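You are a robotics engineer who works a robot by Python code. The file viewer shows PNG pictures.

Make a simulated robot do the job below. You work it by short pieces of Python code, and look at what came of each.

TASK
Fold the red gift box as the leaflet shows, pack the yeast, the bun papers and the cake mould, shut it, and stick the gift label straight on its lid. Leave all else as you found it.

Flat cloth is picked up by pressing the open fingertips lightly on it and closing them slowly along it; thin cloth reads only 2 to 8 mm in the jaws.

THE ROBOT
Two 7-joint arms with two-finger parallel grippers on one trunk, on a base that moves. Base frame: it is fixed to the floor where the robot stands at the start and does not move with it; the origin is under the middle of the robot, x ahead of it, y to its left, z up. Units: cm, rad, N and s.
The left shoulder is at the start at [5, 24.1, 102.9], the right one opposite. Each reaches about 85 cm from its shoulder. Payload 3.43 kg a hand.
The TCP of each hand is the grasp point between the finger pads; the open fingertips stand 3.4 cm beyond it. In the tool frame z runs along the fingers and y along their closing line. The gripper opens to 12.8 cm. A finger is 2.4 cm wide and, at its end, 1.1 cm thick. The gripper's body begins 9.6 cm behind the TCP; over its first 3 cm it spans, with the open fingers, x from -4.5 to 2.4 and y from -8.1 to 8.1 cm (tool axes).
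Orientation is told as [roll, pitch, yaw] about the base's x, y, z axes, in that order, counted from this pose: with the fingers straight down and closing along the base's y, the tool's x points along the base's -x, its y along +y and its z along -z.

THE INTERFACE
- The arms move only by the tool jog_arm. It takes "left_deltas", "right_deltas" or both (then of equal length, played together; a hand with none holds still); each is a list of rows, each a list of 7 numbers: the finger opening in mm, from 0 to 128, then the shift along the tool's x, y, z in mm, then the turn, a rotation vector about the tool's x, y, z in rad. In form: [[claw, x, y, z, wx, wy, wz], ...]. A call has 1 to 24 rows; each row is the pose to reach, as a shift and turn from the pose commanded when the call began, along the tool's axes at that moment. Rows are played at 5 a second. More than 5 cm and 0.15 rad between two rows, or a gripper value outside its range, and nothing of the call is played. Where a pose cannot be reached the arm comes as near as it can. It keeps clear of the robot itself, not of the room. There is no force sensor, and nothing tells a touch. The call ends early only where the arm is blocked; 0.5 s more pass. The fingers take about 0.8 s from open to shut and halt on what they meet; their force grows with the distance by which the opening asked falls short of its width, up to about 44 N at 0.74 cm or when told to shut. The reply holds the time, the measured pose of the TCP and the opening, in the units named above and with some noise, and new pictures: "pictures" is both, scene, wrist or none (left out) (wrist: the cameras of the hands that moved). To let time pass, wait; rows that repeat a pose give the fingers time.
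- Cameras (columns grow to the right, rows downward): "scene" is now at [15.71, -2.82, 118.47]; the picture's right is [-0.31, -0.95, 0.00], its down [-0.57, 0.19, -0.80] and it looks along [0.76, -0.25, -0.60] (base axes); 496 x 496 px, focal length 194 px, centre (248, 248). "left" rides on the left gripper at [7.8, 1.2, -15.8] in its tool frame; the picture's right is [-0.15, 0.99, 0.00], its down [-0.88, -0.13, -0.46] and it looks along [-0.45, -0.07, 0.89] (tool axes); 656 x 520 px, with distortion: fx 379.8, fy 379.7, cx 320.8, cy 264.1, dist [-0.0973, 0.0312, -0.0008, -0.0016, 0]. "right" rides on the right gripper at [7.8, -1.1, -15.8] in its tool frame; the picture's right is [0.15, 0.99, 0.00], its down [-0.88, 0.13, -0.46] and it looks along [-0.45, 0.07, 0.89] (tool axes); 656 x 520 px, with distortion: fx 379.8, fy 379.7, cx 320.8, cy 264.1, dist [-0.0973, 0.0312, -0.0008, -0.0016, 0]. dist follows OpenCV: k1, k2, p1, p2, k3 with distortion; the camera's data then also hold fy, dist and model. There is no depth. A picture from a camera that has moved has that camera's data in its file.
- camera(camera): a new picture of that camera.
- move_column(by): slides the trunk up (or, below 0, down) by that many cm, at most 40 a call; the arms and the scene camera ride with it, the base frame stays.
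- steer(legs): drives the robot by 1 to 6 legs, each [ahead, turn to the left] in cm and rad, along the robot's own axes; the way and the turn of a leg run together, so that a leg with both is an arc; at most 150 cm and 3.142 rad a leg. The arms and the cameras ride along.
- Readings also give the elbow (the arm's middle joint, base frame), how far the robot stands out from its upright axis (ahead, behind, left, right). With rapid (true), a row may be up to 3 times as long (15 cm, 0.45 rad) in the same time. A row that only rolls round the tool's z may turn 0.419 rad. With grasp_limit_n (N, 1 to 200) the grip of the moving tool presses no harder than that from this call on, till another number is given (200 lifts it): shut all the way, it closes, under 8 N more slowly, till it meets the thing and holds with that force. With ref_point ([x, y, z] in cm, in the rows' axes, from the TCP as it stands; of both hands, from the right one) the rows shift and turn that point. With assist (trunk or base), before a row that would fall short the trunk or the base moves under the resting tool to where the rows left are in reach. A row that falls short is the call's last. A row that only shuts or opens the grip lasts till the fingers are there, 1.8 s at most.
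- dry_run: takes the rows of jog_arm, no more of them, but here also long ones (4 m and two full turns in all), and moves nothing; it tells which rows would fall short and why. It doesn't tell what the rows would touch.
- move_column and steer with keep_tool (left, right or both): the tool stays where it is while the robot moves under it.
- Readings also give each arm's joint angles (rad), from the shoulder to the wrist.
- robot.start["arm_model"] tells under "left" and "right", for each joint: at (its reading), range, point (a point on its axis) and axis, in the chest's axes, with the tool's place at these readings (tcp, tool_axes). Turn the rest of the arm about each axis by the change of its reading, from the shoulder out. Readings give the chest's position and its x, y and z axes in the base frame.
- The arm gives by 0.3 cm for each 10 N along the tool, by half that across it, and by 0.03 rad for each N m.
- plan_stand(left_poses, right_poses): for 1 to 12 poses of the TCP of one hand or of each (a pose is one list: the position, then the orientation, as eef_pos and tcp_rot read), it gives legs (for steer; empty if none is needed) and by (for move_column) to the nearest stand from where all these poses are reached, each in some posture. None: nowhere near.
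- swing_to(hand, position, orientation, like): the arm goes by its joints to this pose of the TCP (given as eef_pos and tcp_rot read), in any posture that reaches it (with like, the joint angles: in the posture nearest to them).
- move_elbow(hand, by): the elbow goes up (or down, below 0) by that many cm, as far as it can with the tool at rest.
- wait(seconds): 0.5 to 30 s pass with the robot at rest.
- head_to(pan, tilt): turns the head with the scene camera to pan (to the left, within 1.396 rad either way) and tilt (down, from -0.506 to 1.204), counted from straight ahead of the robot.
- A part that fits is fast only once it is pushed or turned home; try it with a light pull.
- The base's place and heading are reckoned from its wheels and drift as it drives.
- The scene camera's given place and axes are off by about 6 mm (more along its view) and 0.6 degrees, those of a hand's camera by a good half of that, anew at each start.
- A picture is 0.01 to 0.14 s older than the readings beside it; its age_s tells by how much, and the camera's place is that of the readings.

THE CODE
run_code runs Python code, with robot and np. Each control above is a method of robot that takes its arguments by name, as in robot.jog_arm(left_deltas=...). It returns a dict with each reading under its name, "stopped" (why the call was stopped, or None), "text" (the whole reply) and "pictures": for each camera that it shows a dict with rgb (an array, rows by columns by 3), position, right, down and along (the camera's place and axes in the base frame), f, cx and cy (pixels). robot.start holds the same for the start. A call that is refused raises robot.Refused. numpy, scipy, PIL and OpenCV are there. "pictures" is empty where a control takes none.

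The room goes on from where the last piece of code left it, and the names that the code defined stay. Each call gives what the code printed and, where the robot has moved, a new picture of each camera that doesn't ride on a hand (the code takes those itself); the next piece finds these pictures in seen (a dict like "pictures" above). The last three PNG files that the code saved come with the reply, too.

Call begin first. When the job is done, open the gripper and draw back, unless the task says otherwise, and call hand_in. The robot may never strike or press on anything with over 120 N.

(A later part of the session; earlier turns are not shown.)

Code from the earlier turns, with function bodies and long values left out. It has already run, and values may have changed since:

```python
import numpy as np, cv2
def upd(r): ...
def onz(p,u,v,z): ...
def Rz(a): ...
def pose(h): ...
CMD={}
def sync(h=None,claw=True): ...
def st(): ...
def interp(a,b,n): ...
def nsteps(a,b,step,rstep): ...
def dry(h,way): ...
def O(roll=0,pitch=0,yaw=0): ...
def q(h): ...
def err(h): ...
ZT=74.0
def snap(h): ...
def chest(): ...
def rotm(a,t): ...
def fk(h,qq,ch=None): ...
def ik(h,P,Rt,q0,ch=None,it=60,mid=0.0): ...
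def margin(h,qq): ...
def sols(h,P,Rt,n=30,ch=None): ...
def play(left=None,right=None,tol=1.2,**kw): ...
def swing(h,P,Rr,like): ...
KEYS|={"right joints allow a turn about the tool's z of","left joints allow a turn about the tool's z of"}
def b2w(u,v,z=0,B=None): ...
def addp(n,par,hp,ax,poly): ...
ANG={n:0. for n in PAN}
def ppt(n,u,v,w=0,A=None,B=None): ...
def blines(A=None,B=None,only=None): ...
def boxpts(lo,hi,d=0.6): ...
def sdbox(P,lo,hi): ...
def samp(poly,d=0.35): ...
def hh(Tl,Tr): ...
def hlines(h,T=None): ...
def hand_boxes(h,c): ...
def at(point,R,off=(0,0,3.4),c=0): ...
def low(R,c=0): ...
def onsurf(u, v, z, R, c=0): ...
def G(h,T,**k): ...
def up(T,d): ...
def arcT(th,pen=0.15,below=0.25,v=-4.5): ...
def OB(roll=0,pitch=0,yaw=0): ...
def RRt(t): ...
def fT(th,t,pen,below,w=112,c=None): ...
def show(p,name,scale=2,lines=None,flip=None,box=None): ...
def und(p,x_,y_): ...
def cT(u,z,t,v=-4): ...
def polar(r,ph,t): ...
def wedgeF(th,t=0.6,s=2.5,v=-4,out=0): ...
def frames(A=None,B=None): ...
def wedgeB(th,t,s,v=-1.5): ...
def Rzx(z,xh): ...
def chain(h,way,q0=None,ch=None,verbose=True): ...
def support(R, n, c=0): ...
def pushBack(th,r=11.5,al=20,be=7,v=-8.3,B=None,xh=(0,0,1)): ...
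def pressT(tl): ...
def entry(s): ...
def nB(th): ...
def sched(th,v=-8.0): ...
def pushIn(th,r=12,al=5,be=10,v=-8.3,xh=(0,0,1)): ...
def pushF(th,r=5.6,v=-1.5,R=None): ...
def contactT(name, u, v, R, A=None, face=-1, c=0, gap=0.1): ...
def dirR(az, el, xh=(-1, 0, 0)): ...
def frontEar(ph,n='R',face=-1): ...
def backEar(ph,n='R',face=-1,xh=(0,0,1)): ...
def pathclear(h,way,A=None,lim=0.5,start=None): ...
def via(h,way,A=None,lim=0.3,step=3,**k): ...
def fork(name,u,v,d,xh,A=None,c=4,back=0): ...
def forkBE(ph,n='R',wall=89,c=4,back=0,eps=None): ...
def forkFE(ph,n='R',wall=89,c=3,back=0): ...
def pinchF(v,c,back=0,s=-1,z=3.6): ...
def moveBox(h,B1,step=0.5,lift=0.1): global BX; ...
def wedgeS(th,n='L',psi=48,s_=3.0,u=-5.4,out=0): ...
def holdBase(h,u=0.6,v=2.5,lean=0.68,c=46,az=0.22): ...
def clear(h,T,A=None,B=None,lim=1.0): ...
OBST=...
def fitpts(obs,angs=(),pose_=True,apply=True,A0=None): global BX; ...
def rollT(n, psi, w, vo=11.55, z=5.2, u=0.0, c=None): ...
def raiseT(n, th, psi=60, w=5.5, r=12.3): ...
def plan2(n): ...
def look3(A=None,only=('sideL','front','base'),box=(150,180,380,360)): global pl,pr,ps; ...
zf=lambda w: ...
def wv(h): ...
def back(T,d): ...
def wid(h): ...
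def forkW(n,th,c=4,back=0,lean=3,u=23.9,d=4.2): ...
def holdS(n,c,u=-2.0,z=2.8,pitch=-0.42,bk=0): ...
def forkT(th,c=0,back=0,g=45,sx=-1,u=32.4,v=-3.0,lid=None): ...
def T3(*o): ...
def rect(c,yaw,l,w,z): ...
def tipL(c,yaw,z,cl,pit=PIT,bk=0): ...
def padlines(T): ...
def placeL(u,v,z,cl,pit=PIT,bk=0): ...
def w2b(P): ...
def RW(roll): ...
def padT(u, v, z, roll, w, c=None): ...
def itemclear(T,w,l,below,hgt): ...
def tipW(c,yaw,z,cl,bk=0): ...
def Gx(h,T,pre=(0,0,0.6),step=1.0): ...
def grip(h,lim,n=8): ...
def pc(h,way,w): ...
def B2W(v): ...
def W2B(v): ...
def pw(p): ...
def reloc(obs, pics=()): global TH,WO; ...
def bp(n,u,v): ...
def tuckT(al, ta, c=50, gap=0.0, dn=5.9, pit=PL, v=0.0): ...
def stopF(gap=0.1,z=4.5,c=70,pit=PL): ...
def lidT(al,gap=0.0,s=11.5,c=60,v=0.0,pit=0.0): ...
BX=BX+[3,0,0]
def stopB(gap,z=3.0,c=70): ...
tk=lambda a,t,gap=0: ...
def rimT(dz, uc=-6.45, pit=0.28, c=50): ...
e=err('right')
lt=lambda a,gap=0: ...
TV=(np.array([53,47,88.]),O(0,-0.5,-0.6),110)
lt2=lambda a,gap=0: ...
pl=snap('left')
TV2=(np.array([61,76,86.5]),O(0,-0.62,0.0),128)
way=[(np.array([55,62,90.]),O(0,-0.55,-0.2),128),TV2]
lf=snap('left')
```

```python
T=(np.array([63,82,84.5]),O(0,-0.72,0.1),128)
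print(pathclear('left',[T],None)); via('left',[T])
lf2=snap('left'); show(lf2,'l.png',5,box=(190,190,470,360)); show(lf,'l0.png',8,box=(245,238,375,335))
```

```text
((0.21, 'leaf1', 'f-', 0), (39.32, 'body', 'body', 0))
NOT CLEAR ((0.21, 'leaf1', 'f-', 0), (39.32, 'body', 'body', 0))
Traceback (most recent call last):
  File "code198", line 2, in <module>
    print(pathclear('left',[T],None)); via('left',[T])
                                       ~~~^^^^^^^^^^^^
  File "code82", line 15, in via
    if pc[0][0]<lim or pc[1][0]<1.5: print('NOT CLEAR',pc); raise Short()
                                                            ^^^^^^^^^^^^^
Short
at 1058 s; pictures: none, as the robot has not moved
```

```python
T=(np.array([60.5,81,85.5]),O(0,-0.68,0.05),128)
print(pathclear('left',[T],None)); via('left',[T])
lf2=snap('left'); show(lf2,'l.png',5,box=(190,200,470,370)); show(lf,'l0.png',8,box=(245,238,375,335))
```

```text
((9, None), (39.5, 'body', 'body', 0))
at 1059 s; pictures: scene, l.png, l0.png
```

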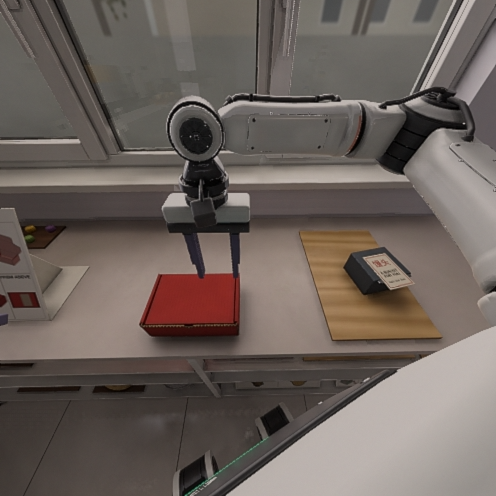

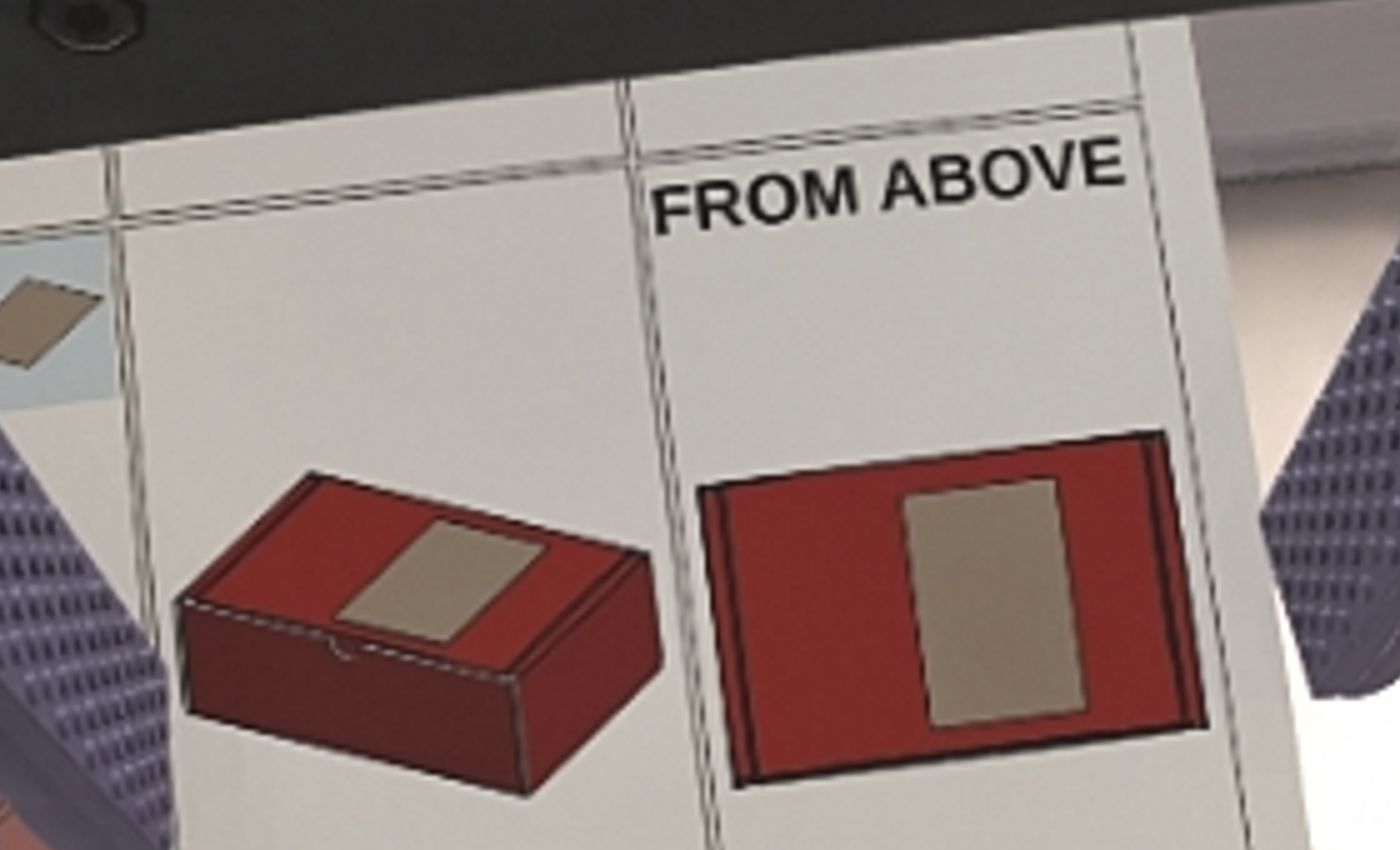

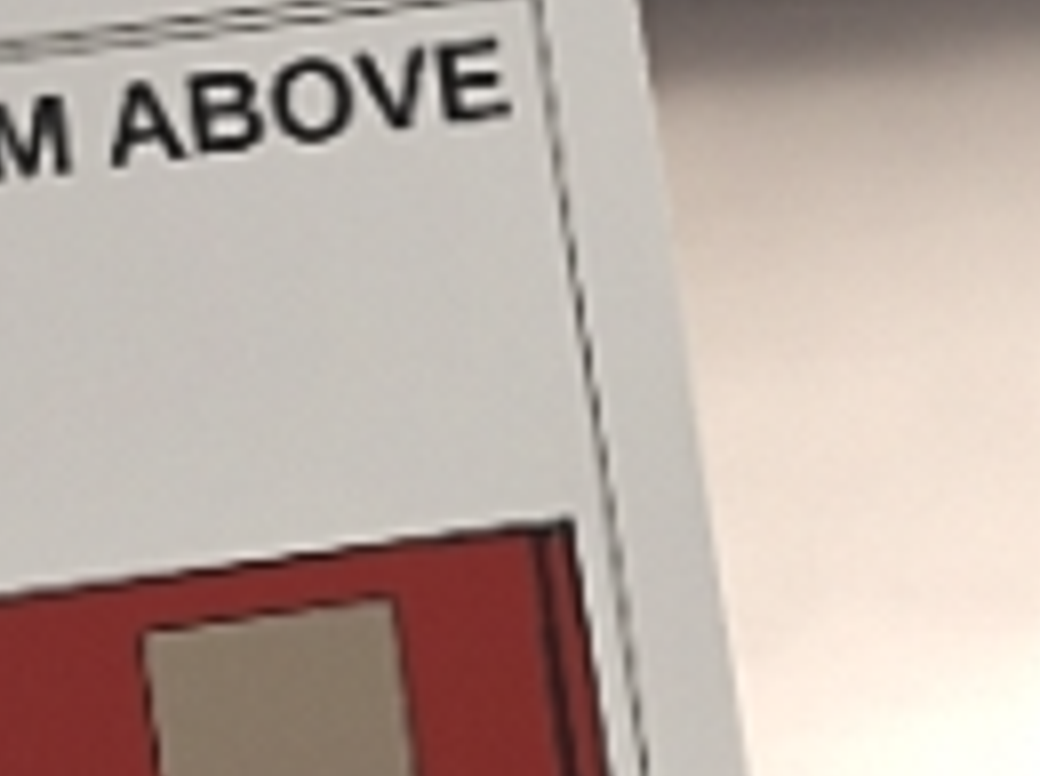

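```python
H=cv2.getPerspectiveTransform(np.float32([[698,487],[1165,430],[1208,727],[734,789]]),np.float32([[7.3,11.5],[7.3,-11.5],[-7.3,-11.5],[-7.3,11.5]]))
lab=cv2.perspectiveTransform(np.float32([[[902,494],[1056,476],[1086,710],[931,729]]]),H)[0]; print(np.round(lab,2),lab.mean(0))
LB=dict(f=np.array([70.5,-22.1,82.5]),yaw=0.216)
def RH(yaw,down=0.0,flip=1):
    # fingers level along heading yaw, closing vertically; camera to the right (flip=1) or left (-1)
    z=np.array([np.cos(down),0,-np.sin(down)]); x=np.array([0,-flip,0.]); return Rz(yaw)@np.column_stack([x,np.cross(z,x),z])
def labT(front,yaw,dl=0.0,down=0.0,flip=1,depth=1.8,c=20,bk=0):
    Rl=Rz(yaw)@rotm(np.array([0,1.,0]),down)
    R=Rl@RH(dl,0,flip); return at(np.array(front)+Rl@[depth,0,0],R,(0,0,3.4+bk),c)
def test(x_,y_,hd,z_,dl,flip,bx=BX):
    ch=(np.array([x_,y_,z_]),Rz(hd)); out=[]
    Tp=labT(LB['f'],LB['yaw'],dl,0,flip); Tq=labT(np.r_[bx[:2],83.0]+Rz(bx[2])@[-5.7,-1.8,0],bx[2],dl,0.12,flip)
    ss=sols('right',Tp[0],Tp[1],n=12,ch=ch)
    for s in ss[:3]:
        qq=s[0]; mg=9; em=0
        for T in interp(up(Tp,4),up(Tq,4),10)+[Tq]:
            qq,e,el=ik('right',T[0],T[1],qq,ch=ch,mid=0.1); mg=min(mg,margin('right',qq)); em=max(em,e)
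        out.append((np.round(s[0],1).tolist(),np.round(s[2]).tolist(),np.round(qq,1).tolist(),np.round(el).tolist(),round(mg,2),round(float(em),1)))
    return out
for st_ in [(27.2,15.3,0.45,112.4),(18,12,0.2,112.4),(12,12,0.2,110),(12,20,0.0,108)]:
    for dl,flip in [(0.0,1),(0.4,1)]:
        print(st_,dl,flip); [print('    ',o) for o in test(*st_,dl,flip)]
```

```text
[[ 5.75  1.73]
 [ 5.7  -5.86]
 [-5.74 -5.74]
 [-5.68  1.81]] [ 0.01 -2.01]
(27.2, 15.3, 0.45, 112.4) 0.0 1
     ([-0.9, -0.1, 0.9, 1.9, -0.6, 0.7, -0.4], [21.0, -14.0, 92.0], [-0.6, -0.4, -0.7, 1.7, 0.9, 1.0, -3.0], [23.0, 1.0, 88.0], 0.02, 6.3)
     ([0.5, 1.6, -2.3, 1.9, 1.7, 1.9, -1.9], [55.0, -32.0, 111.0], [-0.6, -0.4, -0.7, 1.7, 0.9, 1.0, -3.0], [23.0, 1.0, 88.0], 0.02, 6.3)
     ([-0.3, 1.6, -1.5, 1.9, -1.4, -1.9, 1.3], [55.0, -32.0, 111.0], [-0.1, -0.2, -1.1, 1.7, -1.6, -1.5, -0.2], [37.0, 0.0, 82.0], 0.06, 0.0)
(27.2, 15.3, 0.45, 112.4) 0.4 1
     ([-0.6, 0.1, 1.2, 1.6, -1.0, 1.4, -0.1], [30.0, -16.0, 86.0], [-0.9, -0.4, -0.5, 2.0, 0.4, 0.3, -2.6], [18.0, -2.0, 93.0], 0.02, 6.0)
     ([-0.2, 1.6, -1.6, 1.6, -1.7, -1.8, 1.5], [56.0, -32.0, 112.0], [-0.2, 0.2, -1.1, 2.0, -1.4, -1.2, -0.2], [40.0, -10.0, 82.0], 0.05, 0.0)
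     ([2.5, 1.5, 2.0, 1.6, 1.4, 1.8, -1.6], [56.0, -32.0, 112.0], [2.9, 2.5, 1.9, 2.1, 1.8, 1.3, -3.0], [45.0, -20.0, 86.0], 0.02, 14.5)
(18, 12, 0.2, 112.4) 0.0 1
     ([-0.5, 1.4, -0.5, 1.9, -1.5, -1.0, 1.1], [32.0, -41.0, 106.0], [0.3, -0.3, -1.2, 1.4, -1.3, -1.5, -0.1], [34.0, 1.0, 84.0], 0.13, 0.0)
     ([0.1, 1.5, -1.2, 1.9, -1.4, -1.1, 1.1], [35.0, -40.0, 107.0], [0.3, -0.3, -1.2, 1.4, -1.3, -1.5, -0.1], [34.0, 1.0, 84.0], 0.13, 0.0)
     ([-0.7, 0.6, 0.3, 1.9, 0.5, 0.3, -1.4], [18.0, -31.0, 92.0], [0.3, -0.3, -1.2, 1.4, -1.3, -1.5, -0.1], [34.0, 1.0, 84.0], 0.12, 0.0)
(18, 12, 0.2, 112.4) 0.4 1
     ([-0.3, 1.5, -0.7, 1.6, 1.0, 1.0, -1.4], [34.0, -41.0, 108.0], [0.8, 0.1, -1.8, 1.7, 2.5, 1.5, -3.0], [50.0, -8.0, 91.0], 0.02, 0.1)
     ([-0.1, 1.5, -0.9, 1.6, -2.1, -1.0, 1.7], [35.0, -41.0, 108.0], [0.2, 0.1, -1.2, 1.7, -1.1, -1.1, -0.2], [35.0, -10.0, 82.0], 0.26, 0.0)
     ([-0.2, 0.3, 0.7, 1.6, -1.2, 1.1, 0.0], [24.0, -22.0, 84.0], [-0.5, -0.4, -0.4, 1.8, -2.0, 0.0, -0.2], [13.0, -1.0, 87.0], 0.02, 13.5)
(12, 12, 0.2, 110) 0.0 1
     ([-0.4, 1.3, -0.4, 1.8, -1.5, -0.8, 1.1], [26.0, -40.0, 101.0], [0.4, -0.2, -1.2, 1.3, -1.1, -1.4, -0.2], [33.0, 1.0, 83.0], 0.15, 0.0)
     ([0.2, 1.4, -1.1, 1.8, -1.4, -0.9, 1.1], [30.0, -40.0, 105.0], [0.4, -0.2, -1.2, 1.3, -1.1, -1.4, -0.2], [33.0, 1.0, 83.0], 0.15, 0.0)
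     ([-0.5, 0.7, 0.2, 1.8, 0.6, 0.1, -1.5], [17.0, -32.0, 88.0], [0.4, -0.2, -1.2, 1.3, -1.1, -1.4, -0.2], [33.0, 1.0, 83.0], 0.15, 0.0)
(12, 12, 0.2, 110) 0.4 1
     ([-0.2, 1.4, -0.6, 1.5, 0.8, 0.8, -1.2], [28.0, -40.0, 103.0], [1.0, 0.2, -1.8, 1.7, 2.6, 1.4, -2.9], [47.0, -9.0, 93.0], 0.06, 0.0)
     ([-0.1, 0.4, 0.7, 1.5, -1.3, 1.1, 0.1], [24.0, -23.0, 82.0], [-0.3, -0.4, -0.2, 1.8, -2.8, 0.2, 0.5], [12.0, -0.0, 82.0], 0.02, 14.9)
     ([-0.4, 1.0, 0.1, 1.5, -0.0, 0.7, -0.6], [22.0, -37.0, 94.0], [0.3, 0.1, -1.1, 1.7, -1.0, -0.9, -0.3], [32.0, -9.0, 81.0], 0.34, 0.0)
(12, 20, 0.0, 108) 0.0 1
     ([-0.1, 1.0, -0.2, 1.6, 0.8, 0.3, -1.4], [17.0, -30.0, 92.0], [0.4, -0.1, -1.2, 1.6, -1.1, -1.3, -0.3], [29.0, 2.0, 80.0], 0.22, 0.0)
     ([-0.1, 0.9, -0.0, 1.6, 0.0, 0.2, -0.7], [16.0, -28.0, 88.0], [0.4, -0.1, -1.2, 1.6, -1.1, -1.3, -0.3], [29.0, 2.0, 80.0], 0.22, 0.0)
     ([0.3, 1.3, -0.9, 1.6, -1.8, -0.5, 1.4], [21.0, -33.0, 98.0], [0.4, -0.1, -1.2, 1.6, -1.0, -1.3, -0.3], [29.0, 2.0, 80.0], 0.23, 0.0)
(12, 20, 0.0, 108) 0.4 1
     ([0.2, 1.0, -0.3, 1.1, -0.3, 0.9, -0.3], [22.0, -29.0, 91.0], [0.4, 0.2, -1.1, 1.8, -0.8, -0.9, -0.4], [28.0, -7.0, 79.0], 0.38, 0.0)
     ([0.5, 1.2, -0.9, 1.1, 0.3, 0.9, -0.7], [24.0, -32.0, 97.0], [0.2, 0.1, -0.9, 1.8, -0.8, -0.7, -0.6], [24.0, -4.0, 78.0], 0.38, 0.0)
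     ([0.2, 0.6, 0.4, 1.1, -1.2, 1.2, 0.0], [25.0, -21.0, 83.0], [-0.3, -0.4, -0.4, 1.9, -2.8, 0.4, 0.7], [10.0, 8.0, 80.0], 0.02, 8.9)
at 1059 s; pictures: none, as the robot has not moved
```

```python
for dl in (0.3,0.45):
    print(dl); [print('    ',o) for o in test(13.7,8.8,0.15,110,dl,1)]
via('left',[(np.array([55,66,92.]),O(0,-0.5,0.0),60),(np.array([56,55,98.]),O(0,-0.35,0.1),60)])
via('right',[(np.array([72,5,97.]),O(0,-0.2,0.4),60)])
r=upd(robot.steer(legs=[[-15,0],[0,-0.3]])); print(r['stopped'],[l for l in r['text'].split('\n') if l.split(':')[0] not in KEYS])
upd(robot.wait(seconds=0.8)); sync(); st(); print(chest())
upd(robot.head_to(pan=-0.15,tilt=0.7))
ps=snap('scene'); pl=snap('left'); pr=snap('right')
L=blines(only=('front','lid','sideL','sideR'))+[np.array([[56.95,-60,74],[56.95,70,74]]),np.array([(69.68,-18.4,82.52),(71.3,-25.83,82.5),(82.5,-23.35,82.5),(80.85,-15.95,82.5),(69.68,-18.4,82.52)]),np.array([(60.34,-2.65,74.65),(60.63,-30.84,74.6),(102.5,-30.4,74.7),(102.15,-2.55,74.7),(60.34,-2.65,74.65)])]
show(ps,'s.png',3,box=(60,160,440,360),lines=L); show(pl,'l.png',1.5,lines=L); show(pr,'r.png',1.5,lines=L)
```

```text
0.3
     ([-0.3, 1.3, -0.4, 1.7, 0.9, 0.6, -1.4], [26.0, -43.0, 100.0], [0.4, -0.1, -1.2, 1.5, -1.0, -1.2, -0.2], [34.0, -7.0, 82.0], 0.25, 0.0)
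     ([0.1, 1.4, -0.9, 1.7, -1.9, -0.7, 1.6], [29.0, -44.0, 103.0], [0.5, -0.1, -1.3, 1.5, -1.0, -1.2, -0.2], [35.0, -7.0, 83.0], 0.28, 0.0)
     ([-0.4, 0.9, 0.1, 1.7, -0.1, 0.4, -0.7], [20.0, -39.0, 91.0], [0.4, -0.1, -1.2, 1.5, -1.0, -1.2, -0.2], [35.0, -7.0, 82.0], 0.26, 0.0)
0.45
     ([-0.0, 1.3, -0.6, 1.5, 0.7, 0.7, -1.1], [28.0, -44.0, 101.0], [0.3, -0.0, -1.1, 1.6, -1.0, -0.9, -0.3], [33.0, -10.0, 81.0], 0.32, 0.0)
     ([-0.3, 1.0, 0.0, 1.5, -0.1, 0.6, -0.5], [23.0, -40.0, 93.0], [0.4, -0.0, -1.2, 1.6, -0.9, -1.0, -0.3], [34.0, -10.0, 82.0], 0.36, 0.0)
     ([-0.1, 0.4, 0.6, 1.5, -1.3, 1.0, 0.1], [23.0, -27.0, 81.0], [-0.4, -0.4, -0.3, 1.7, -2.8, 0.2, 0.4], [12.0, -4.0, 83.0], 0.02, 17.2)
None []
left p [53.04 38.37 97.96] err [0. 0. 0.] rerr [0.0, 0.0, 0.0] w 6.1 elb [ 24.91  62.08 119.49] q [ 2.06  1.1  -1.86  2.19  1.61 -1.31  0.73]
right p [ 53.68 -13.66  97.22] err [0. 0. 0.] rerr [0.0, 0.0, 0.0] w 6.0 elb [ 37.25 -41.33 114.89] q [ 1.78  1.3  -1.49  2.34  1.63 -1.64  1.1 ]
chest [ 14.03   8.67 112.53] t 1068.7
(array([ 14.03,   8.67, 112.53]), array([[ 0.99, -0.16,  0.  ],
       [ 0.16,  0.99,  0.  ],
       [ 0.  ,  0.  ,  1.  ]]))
at 1072 s; pictures: scene, s.png, l.png, r.png
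```

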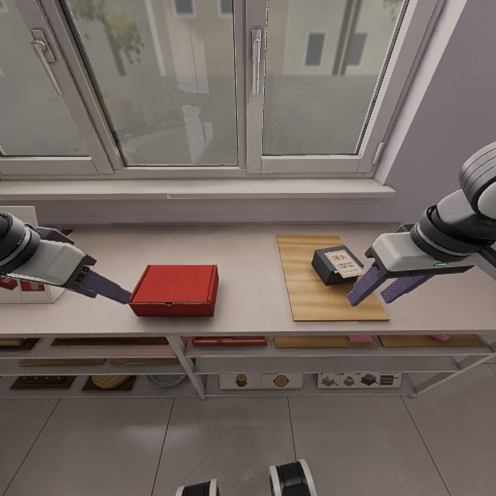

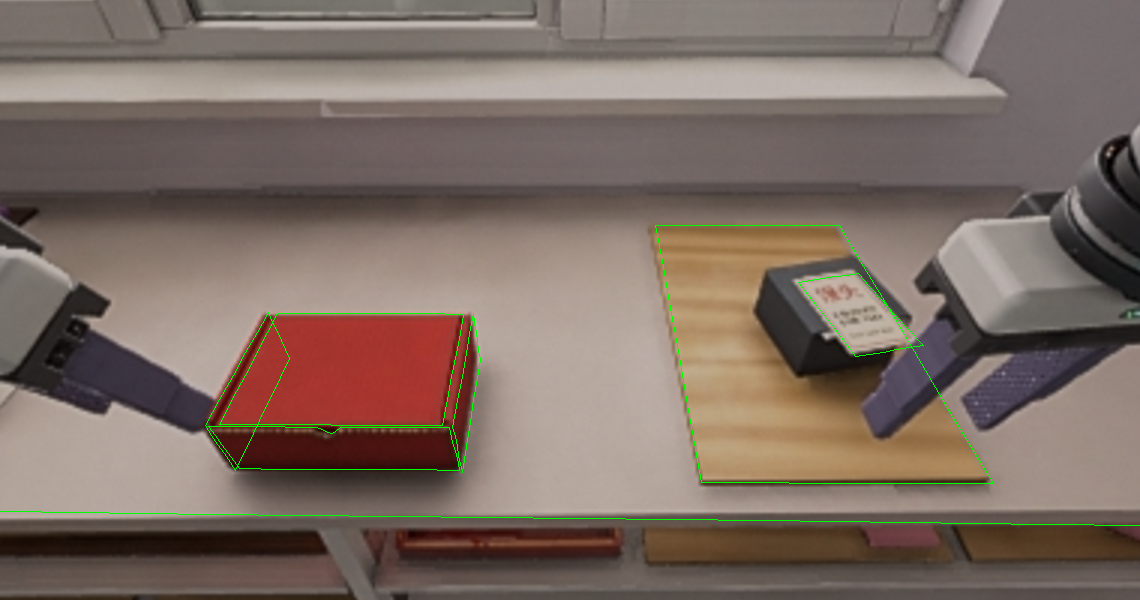

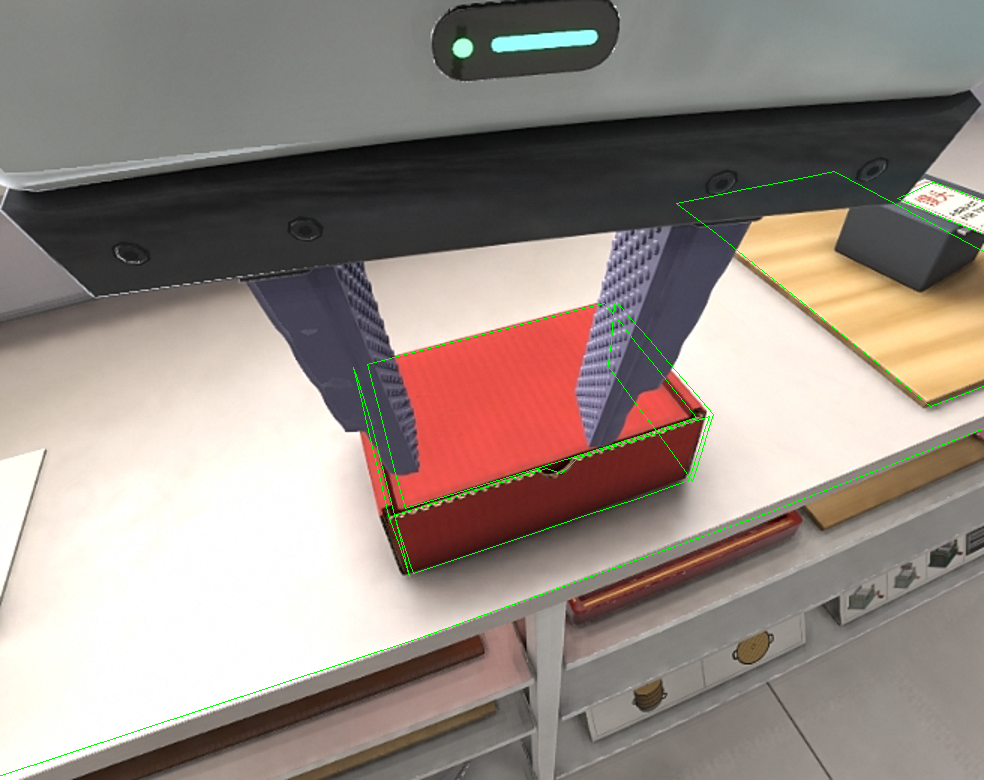

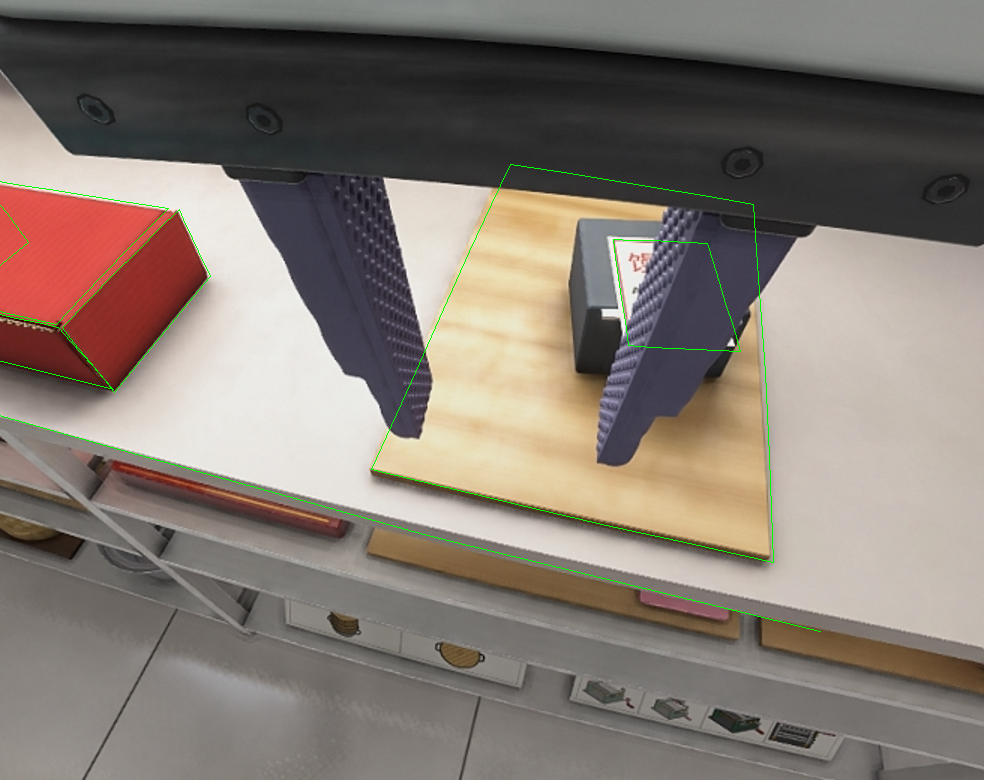

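```python
via('right',[(np.array([67,-21.5,91.]),O(0,-0.2,0.21),128)])
la=snap('right'); show(la,'r.png',2)
via('left',[(np.array([63,31,93.]),O(0,-0.15,0.0),128)])
lb=snap('left'); show(lb,'l.png',2,lines=blines(only=('front','lid','sideL','sideR'))); st()
```

```text
left p [62.87 31.1  93.11] err [-0.13  0.1   0.11] rerr [-0.001, -0.004, -0.002] w 12.81 elb [ 38.43  52.21 120.7 ] q [ 1.88  0.57 -1.87  1.65  1.7  -1.32  0.88]
right p [ 67.14 -21.69  90.85] err [ 0.14 -0.19 -0.15] rerr [0.0, -0.0, -0.004] w 12.75 elb [ 38.65 -40.87 113.2 ] q [ 1.59  1.25 -1.56  1.81  1.49 -1.43  0.51]
chest [ 13.95   8.83 112.95] t 1076.0
at 1076 s; pictures: scene, r.png, l.png
```

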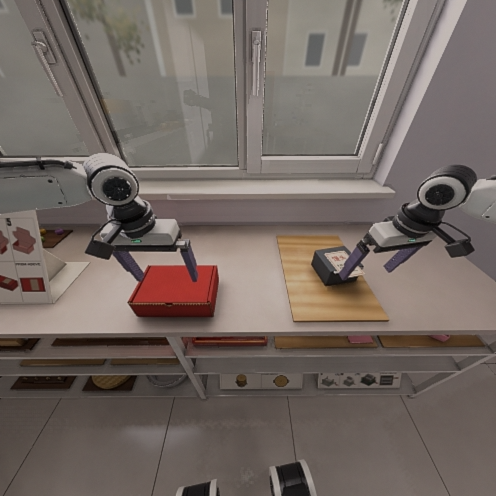

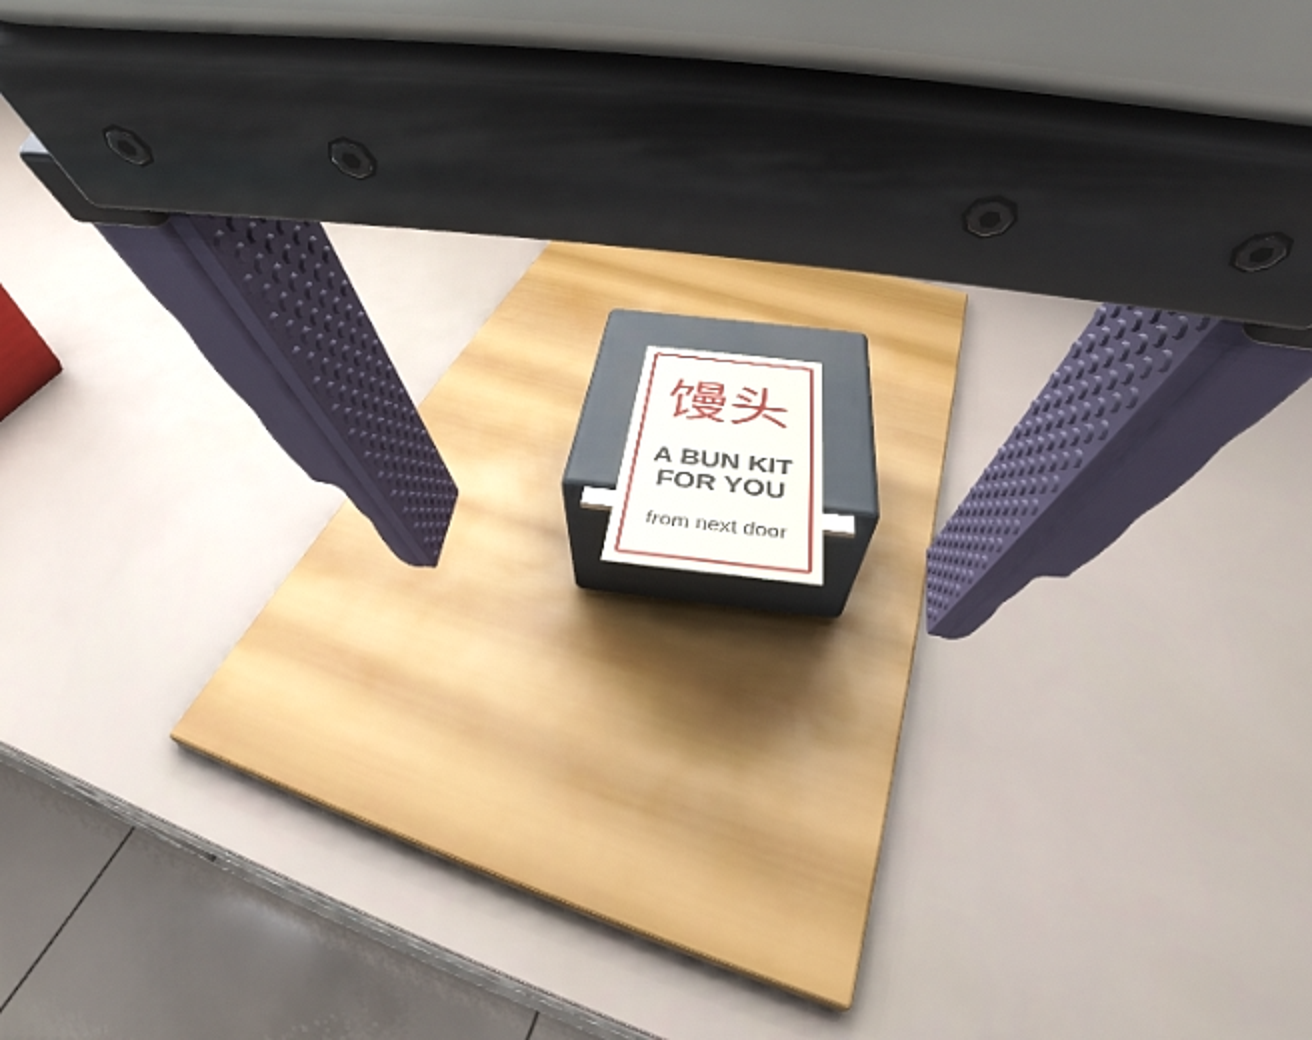

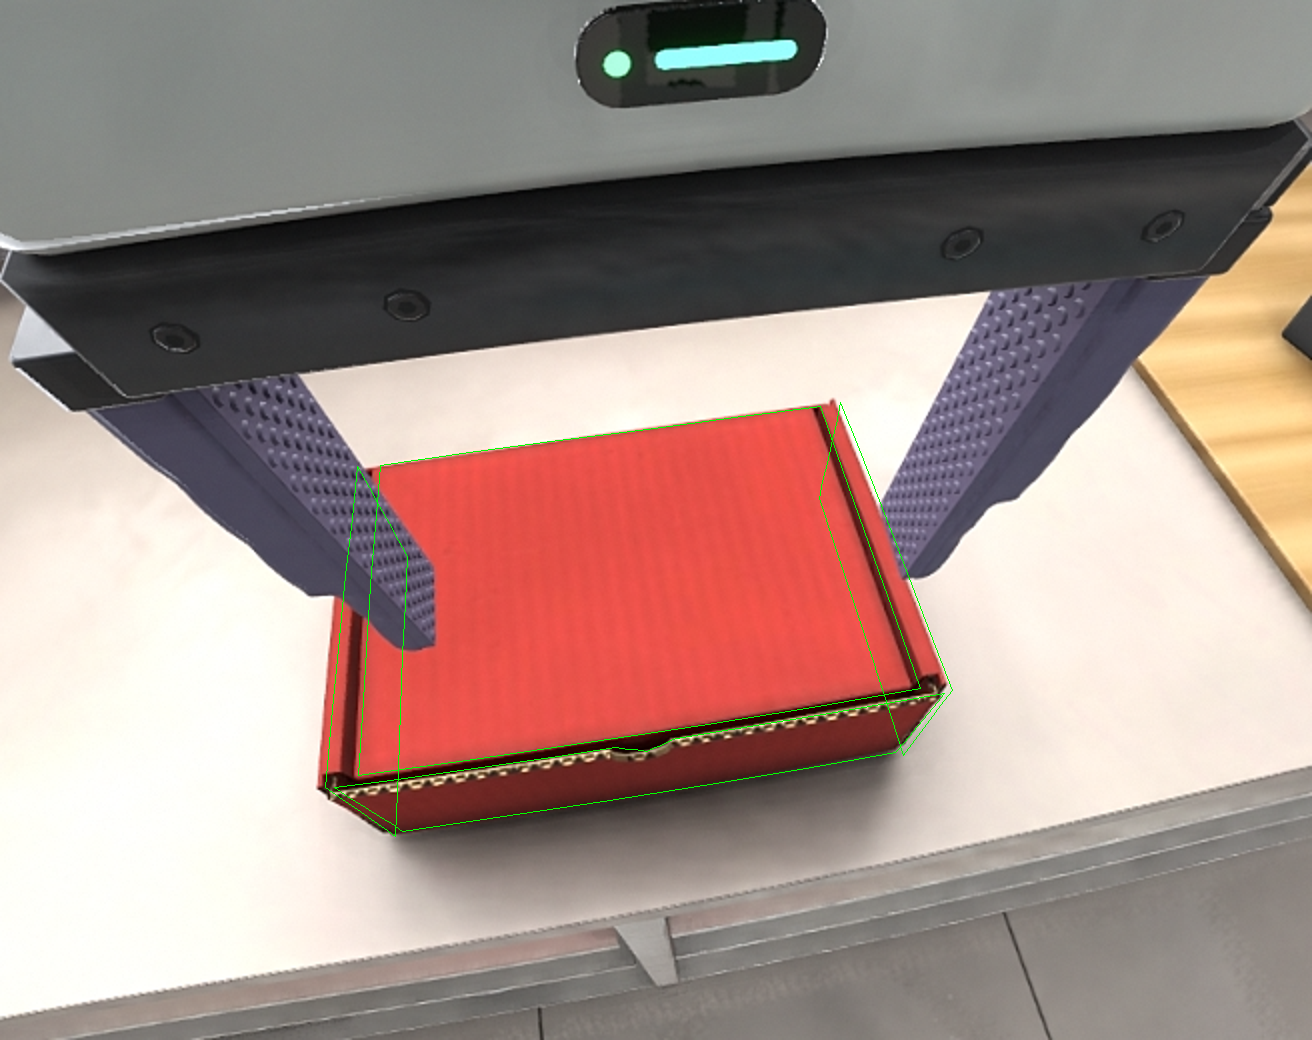

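```python
fitpts([(lb,'lid',28.9,10.3,353,775),(lb,'lid',28.9,-10.3,913,687),(lb,'lid',14.75,-10.3,813,407),(lb,'lid',14.75,10.3,374,468),(lb,'front',-14.7,11.05,331,796),(lb,'front',-14.7,-11.05,941,697),(lb,'base',-7.1,-11.35,901,752),(lb,'base',-7.1,11.35,390,834)],['front'])
cs=np.array([onz(la,*und(la,*xy),82.5) for xy in [(647,346),(823,362),(823,585),(601,560)]]); print(np.round(cs,2))
d=(cs[0]-cs[3]+cs[1]-cs[2])/2; LB=dict(f=(cs[2]+cs[3])/2,yaw=np.arctan2(d[1],d[0]),l=np.linalg.norm(d),w=np.linalg.norm(cs[2]-cs[3])); print(LB)
bar=[onz(la,*und(la,*xy),82.4) for xy in [(580,501),(854,530)]]; print([Rz(-LB['yaw'])@(b_-LB['f']) for b_ in bar])
OBST[:]=[o for o in OBST if o[0] not in('label','disp')]+[('disp',(73.0,-28.5,74),(87.5,-13,82.4))]
DL=0.3
Tp=labT(LB['f'],LB['yaw'],DL,depth=1.5,c=20,bk=5)
W1=(np.array([65,-23,94.]),O(0,0,np.pi/2+0.5),20)
W2=(np.array([63,-25,89.]),RH(0.5,0.7),20)
way=[W1,W2,Tp]
print(pathclear('right',way,None))
pts=[];cur=CMD['right']
for w_ in way: pts+=interp(cur,w_,nsteps(cur,w_,4,0.14)); cur=w_
qq=q('right')
for p_ in pts:
    qq,e,el=ik('right',p_[0],p_[1],qq,mid=0.1); print(np.round(qq,2),round(e,2),np.round(el))
```

```text
B [68.7, 32.445, 0.011] {'front': 86.8} res [0.12 0.09 0.07 0.07 0.08 0.01 0.17 0.07]
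[[ 81.36 -15.37  82.5 ]
 [ 83.22 -22.87  82.5 ]
 [ 71.95 -25.42  82.5 ]
 [ 70.2  -17.97  82.5 ]]
{'f': array([ 71.07, -21.69,  82.5 ]), 'yaw': np.float64(0.2257132235131522), 'l': np.float64(11.513025525954266), 'w': np.float64(7.64994460186367)}
[array([ 2.52,  5.07, -0.1 ]), array([ 2.61, -4.97, -0.1 ])]
((1.8, 'table', 'body', 2), (36.06, 'body', 'body', 0))
[ 1.55  1.26 -1.49  1.81  1.5  -1.45  0.37] 0.0 [ 39. -41. 113.]
[ 1.53  1.26 -1.46  1.8   1.51 -1.47  0.22] 0.0 [ 39. -41. 113.]
[ 1.52  1.26 -1.44  1.79  1.53 -1.49  0.07] 0.0 [ 39. -41. 113.]
[ 1.52  1.26 -1.44  1.78  1.54 -1.51 -0.07] 0.0 [ 39. -41. 113.]
[ 1.53  1.25 -1.44  1.76  1.56 -1.53 -0.21] 0.0 [ 39. -41. 113.]
[ 1.54  1.25 -1.44  1.75  1.57 -1.54 -0.36] 0.0 [ 39. -41. 113.]
[ 1.56  1.24 -1.46  1.74  1.58 -1.56 -0.5 ] 0.0 [ 39. -41. 113.]
[ 1.58  1.23 -1.47  1.73  1.6  -1.58 -0.63] 0.0 [ 39. -40. 113.]
[ 1.6   1.23 -1.49  1.72  1.61 -1.59 -0.77] 0.0 [ 39. -40. 113.]
[ 1.62  1.22 -1.51  1.71  1.62 -1.61 -0.9 ] 0.0 [ 40. -40. 114.]
[ 1.64  1.21 -1.53  1.7   1.62 -1.63 -1.03] 0.0 [ 40. -40. 114.]
[ 1.66  1.21 -1.55  1.7   1.63 -1.64 -1.16] 0.0 [ 40. -40. 114.]
[ 1.68  1.2  -1.57  1.69  1.63 -1.66 -1.29] 0.0 [ 40. -40. 114.]
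[ 1.7   1.19 -1.59  1.69  1.63 -1.67 -1.42] 0.0 [ 40. -40. 115.]
[ 1.63  1.3  -1.52  1.8   1.59 -1.55 -1.41] 0.0 [ 37. -42. 114.]
[ 1.53  1.41 -1.44  1.9   1.55 -1.41 -1.42] 0.0 [ 34. -43. 113.]
[ 1.41  1.52 -1.37  1.99  1.53 -1.24 -1.44] 0.0 [ 31. -44. 113.]
[ 1.29  1.63 -1.34  2.06  1.51 -1.03 -1.46] 0.0 [ 28. -45. 113.]
[ 1.19  1.72 -1.34  2.11  1.49 -0.79 -1.49] 0.0 [ 25. -45. 114.]
[ 1.08  1.8  -1.37  2.15  1.48 -0.54 -1.52] 0.0 [ 23. -45. 116.]
[ 0.97  1.85 -1.4   2.15  1.47 -0.27 -1.57] 0.0 [ 22. -45. 117.]
[ 0.78  1.84 -1.37  2.12  1.36  0.   -1.5 ] 0.02 [ 23. -45. 118.]
[ 0.73  1.8  -1.44  2.07  1.38  0.23 -1.57] 0.0 [ 24. -45. 117.]
[ 0.62  1.74 -1.45  1.99  1.36  0.45 -1.6 ] 0.0 [ 26. -45. 116.]
[ 0.51  1.66 -1.42  1.9   1.33  0.65 -1.6 ] 0.0 [ 28. -45. 114.]
[ 0.4   1.56 -1.38  1.79  1.29  0.82 -1.59] 0.0 [ 29. -45. 111.]
[ 0.31  1.45 -1.32  1.66  1.23  0.97 -1.57] 0.0 [ 30. -44. 108.]
at 1076 s; pictures: none, as the robot has not moved
```

```python
G('right',(np.array([62,-24,98.]),O(0,-0.3,0.4),20))
Ts=up(back(Tp,6),10); print(Ts[0])
qa,e,el=ik('right',Ts[0],Ts[1],np.array([0.1,1.4,-0.9,1.7,-1.9,-0.7,1.6]),mid=0.0); print(np.round(qa,2),e,el)
q0=q('right')
for s in np.linspace(0,1,9):
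    p_,R_,pts_,_=fk('right',q0+(qa-q0)*s,chest()); print(np.round(p_),np.round(R_[:,2],2),np.round(pts_[3]))
```

```text
[ 60.08 -28.58  92.5 ]
[-0.13  1.89 -1.05  1.96 -1.76 -1.21  1.59] 0.008856548381982429 [ 29.56 -43.47 120.67]
[ 62. -24.  98.] [ 0.28  0.11 -0.96] [ 32. -44. 114.]
[ 65. -34.  94.] [ 0.37 -0.24 -0.9 ] [ 30. -44. 113.]
[ 65. -43.  93.] [ 0.43 -0.55 -0.72] [ 29. -45. 113.]
[ 66. -50.  95.] [ 0.5  -0.75 -0.43] [ 28. -45. 114.]
[ 66. -52.  98.] [ 0.62 -0.78 -0.12] [ 27. -45. 115.]
[ 67. -50. 101.] [ 0.78 -0.61  0.13] [ 27. -45. 116.]
[ 67. -44. 101.] [ 0.92 -0.3   0.25] [ 27. -45. 118.]
[ 66. -36.  98.] [0.98 0.11 0.19] [ 28. -44. 119.]
[ 60. -29.  93.] [ 0.87  0.5  -0.  ] [ 30. -43. 121.]
at 1077 s; pictures: scene
```

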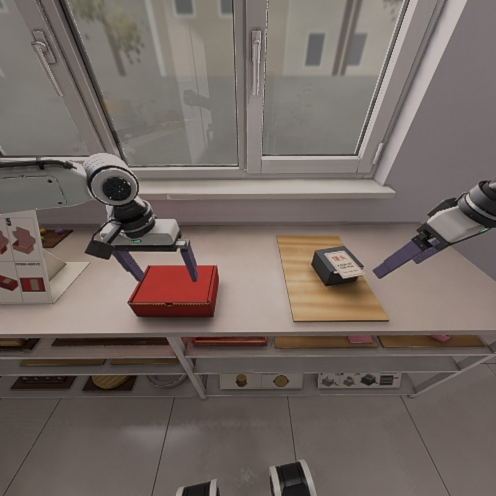

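```python
qa,e,el=ik('right',Ts[0],Ts[1],np.array([0.0,1.4,-0.6,1.9,-1.9,-0.7,1.5]),mid=0.0); print(np.round(qa,2),e,el)
try:
    swing('right',Ts[0],Ts[1],qa)
except robot.Refused as ex: print(ex)
st()
Tq=labT(b2w(-5.72,-2.0,9.0),BX[2],DL,0.13,depth=1.5)
seq=[back(Tp,4),Tp,labT(LB['f'],LB['yaw'],DL,depth=1.5),up(Tp,4),up(Tq,(0,-25,4)),up(Tq,4),Tq]
pts=[];cur=CMD['right']
for w_ in seq: pts+=interp(cur,w_,max(1,nsteps(cur,w_,6,0.2))); cur=w_
print(len(pts),dry('right',pts[:24]))
```

```text
[-0.37  1.94 -0.9   1.96 -1.7  -1.31  1.57] 0.0046885718979682205 [ 32.14 -42.5  121.55]
None [] [0.05 0.08 0.02]
left p [62.86 31.11 93.11] err [-0.14  0.11  0.11] rerr [-0.002, -0.002, -0.003] w 12.81 elb [ 38.37  52.53 120.79] q [ 1.89  0.56 -1.89  1.65  1.71 -1.31  0.88]
right p [ 60.13 -28.51  92.52] err [0.05 0.08 0.02] rerr [0.0, -0.0, 0.0] w 1.96 elb [ 31.85 -42.64 121.3 ] q [-0.33  1.94 -0.92  1.96 -1.71 -1.29  1.58]
chest [ 13.92   8.92 112.57] t 1084.2
18 every row is in reach
at 1084 s; pictures: scene
```

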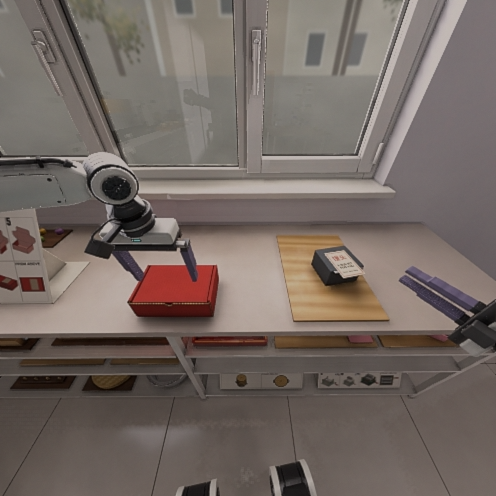

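```python
way=[back(Tp,3),Tp]
print(pathclear('right',way,None)); via('right',way)
G('right',labT(LB['f'],LB['yaw'],DL,depth=1.5,c=20,bk=3),step=1)
pr=snap('right'); ps=snap('scene')
def labpoly(f,yaw,down=0):
    Rl=Rz(yaw)@rotm(np.array([0,1.,0]),down); return np.array([[0,3.8,0],[11.45,3.8,0],[11.45,-3.8,0],[0,-3.8,0],[0,3.8,0]])@Rl.T+f
show(pr,'r.png',2,lines=[labpoly(LB['f'],LB['yaw'])]); show(pr,'r2.png',5,box=(230,130,470,390)); st()
```

```text
((1.8, 'table', 'body', 1), (46.71, 'f-', 'f-', 1))
left p [62.87 31.11 93.12] err [-0.13  0.11  0.12] rerr [-0.002, -0.002, -0.003] w 12.81 elb [ 38.37  52.53 120.79] q [ 1.89  0.56 -1.89  1.65  1.71 -1.31  0.88]
right p [ 67.03 -24.5   82.46] err [ 0.03  0.07 -0.04] rerr [-0.0, 0.001, 0.0] w 1.96 elb [ 27.71 -43.71 104.77] q [-0.17  1.35 -0.69  1.64 -2.05 -0.81  1.63]
chest [ 13.92   8.92 112.57] t 1088.2
at 1088 s; pictures: scene, r.png, r2.png
```

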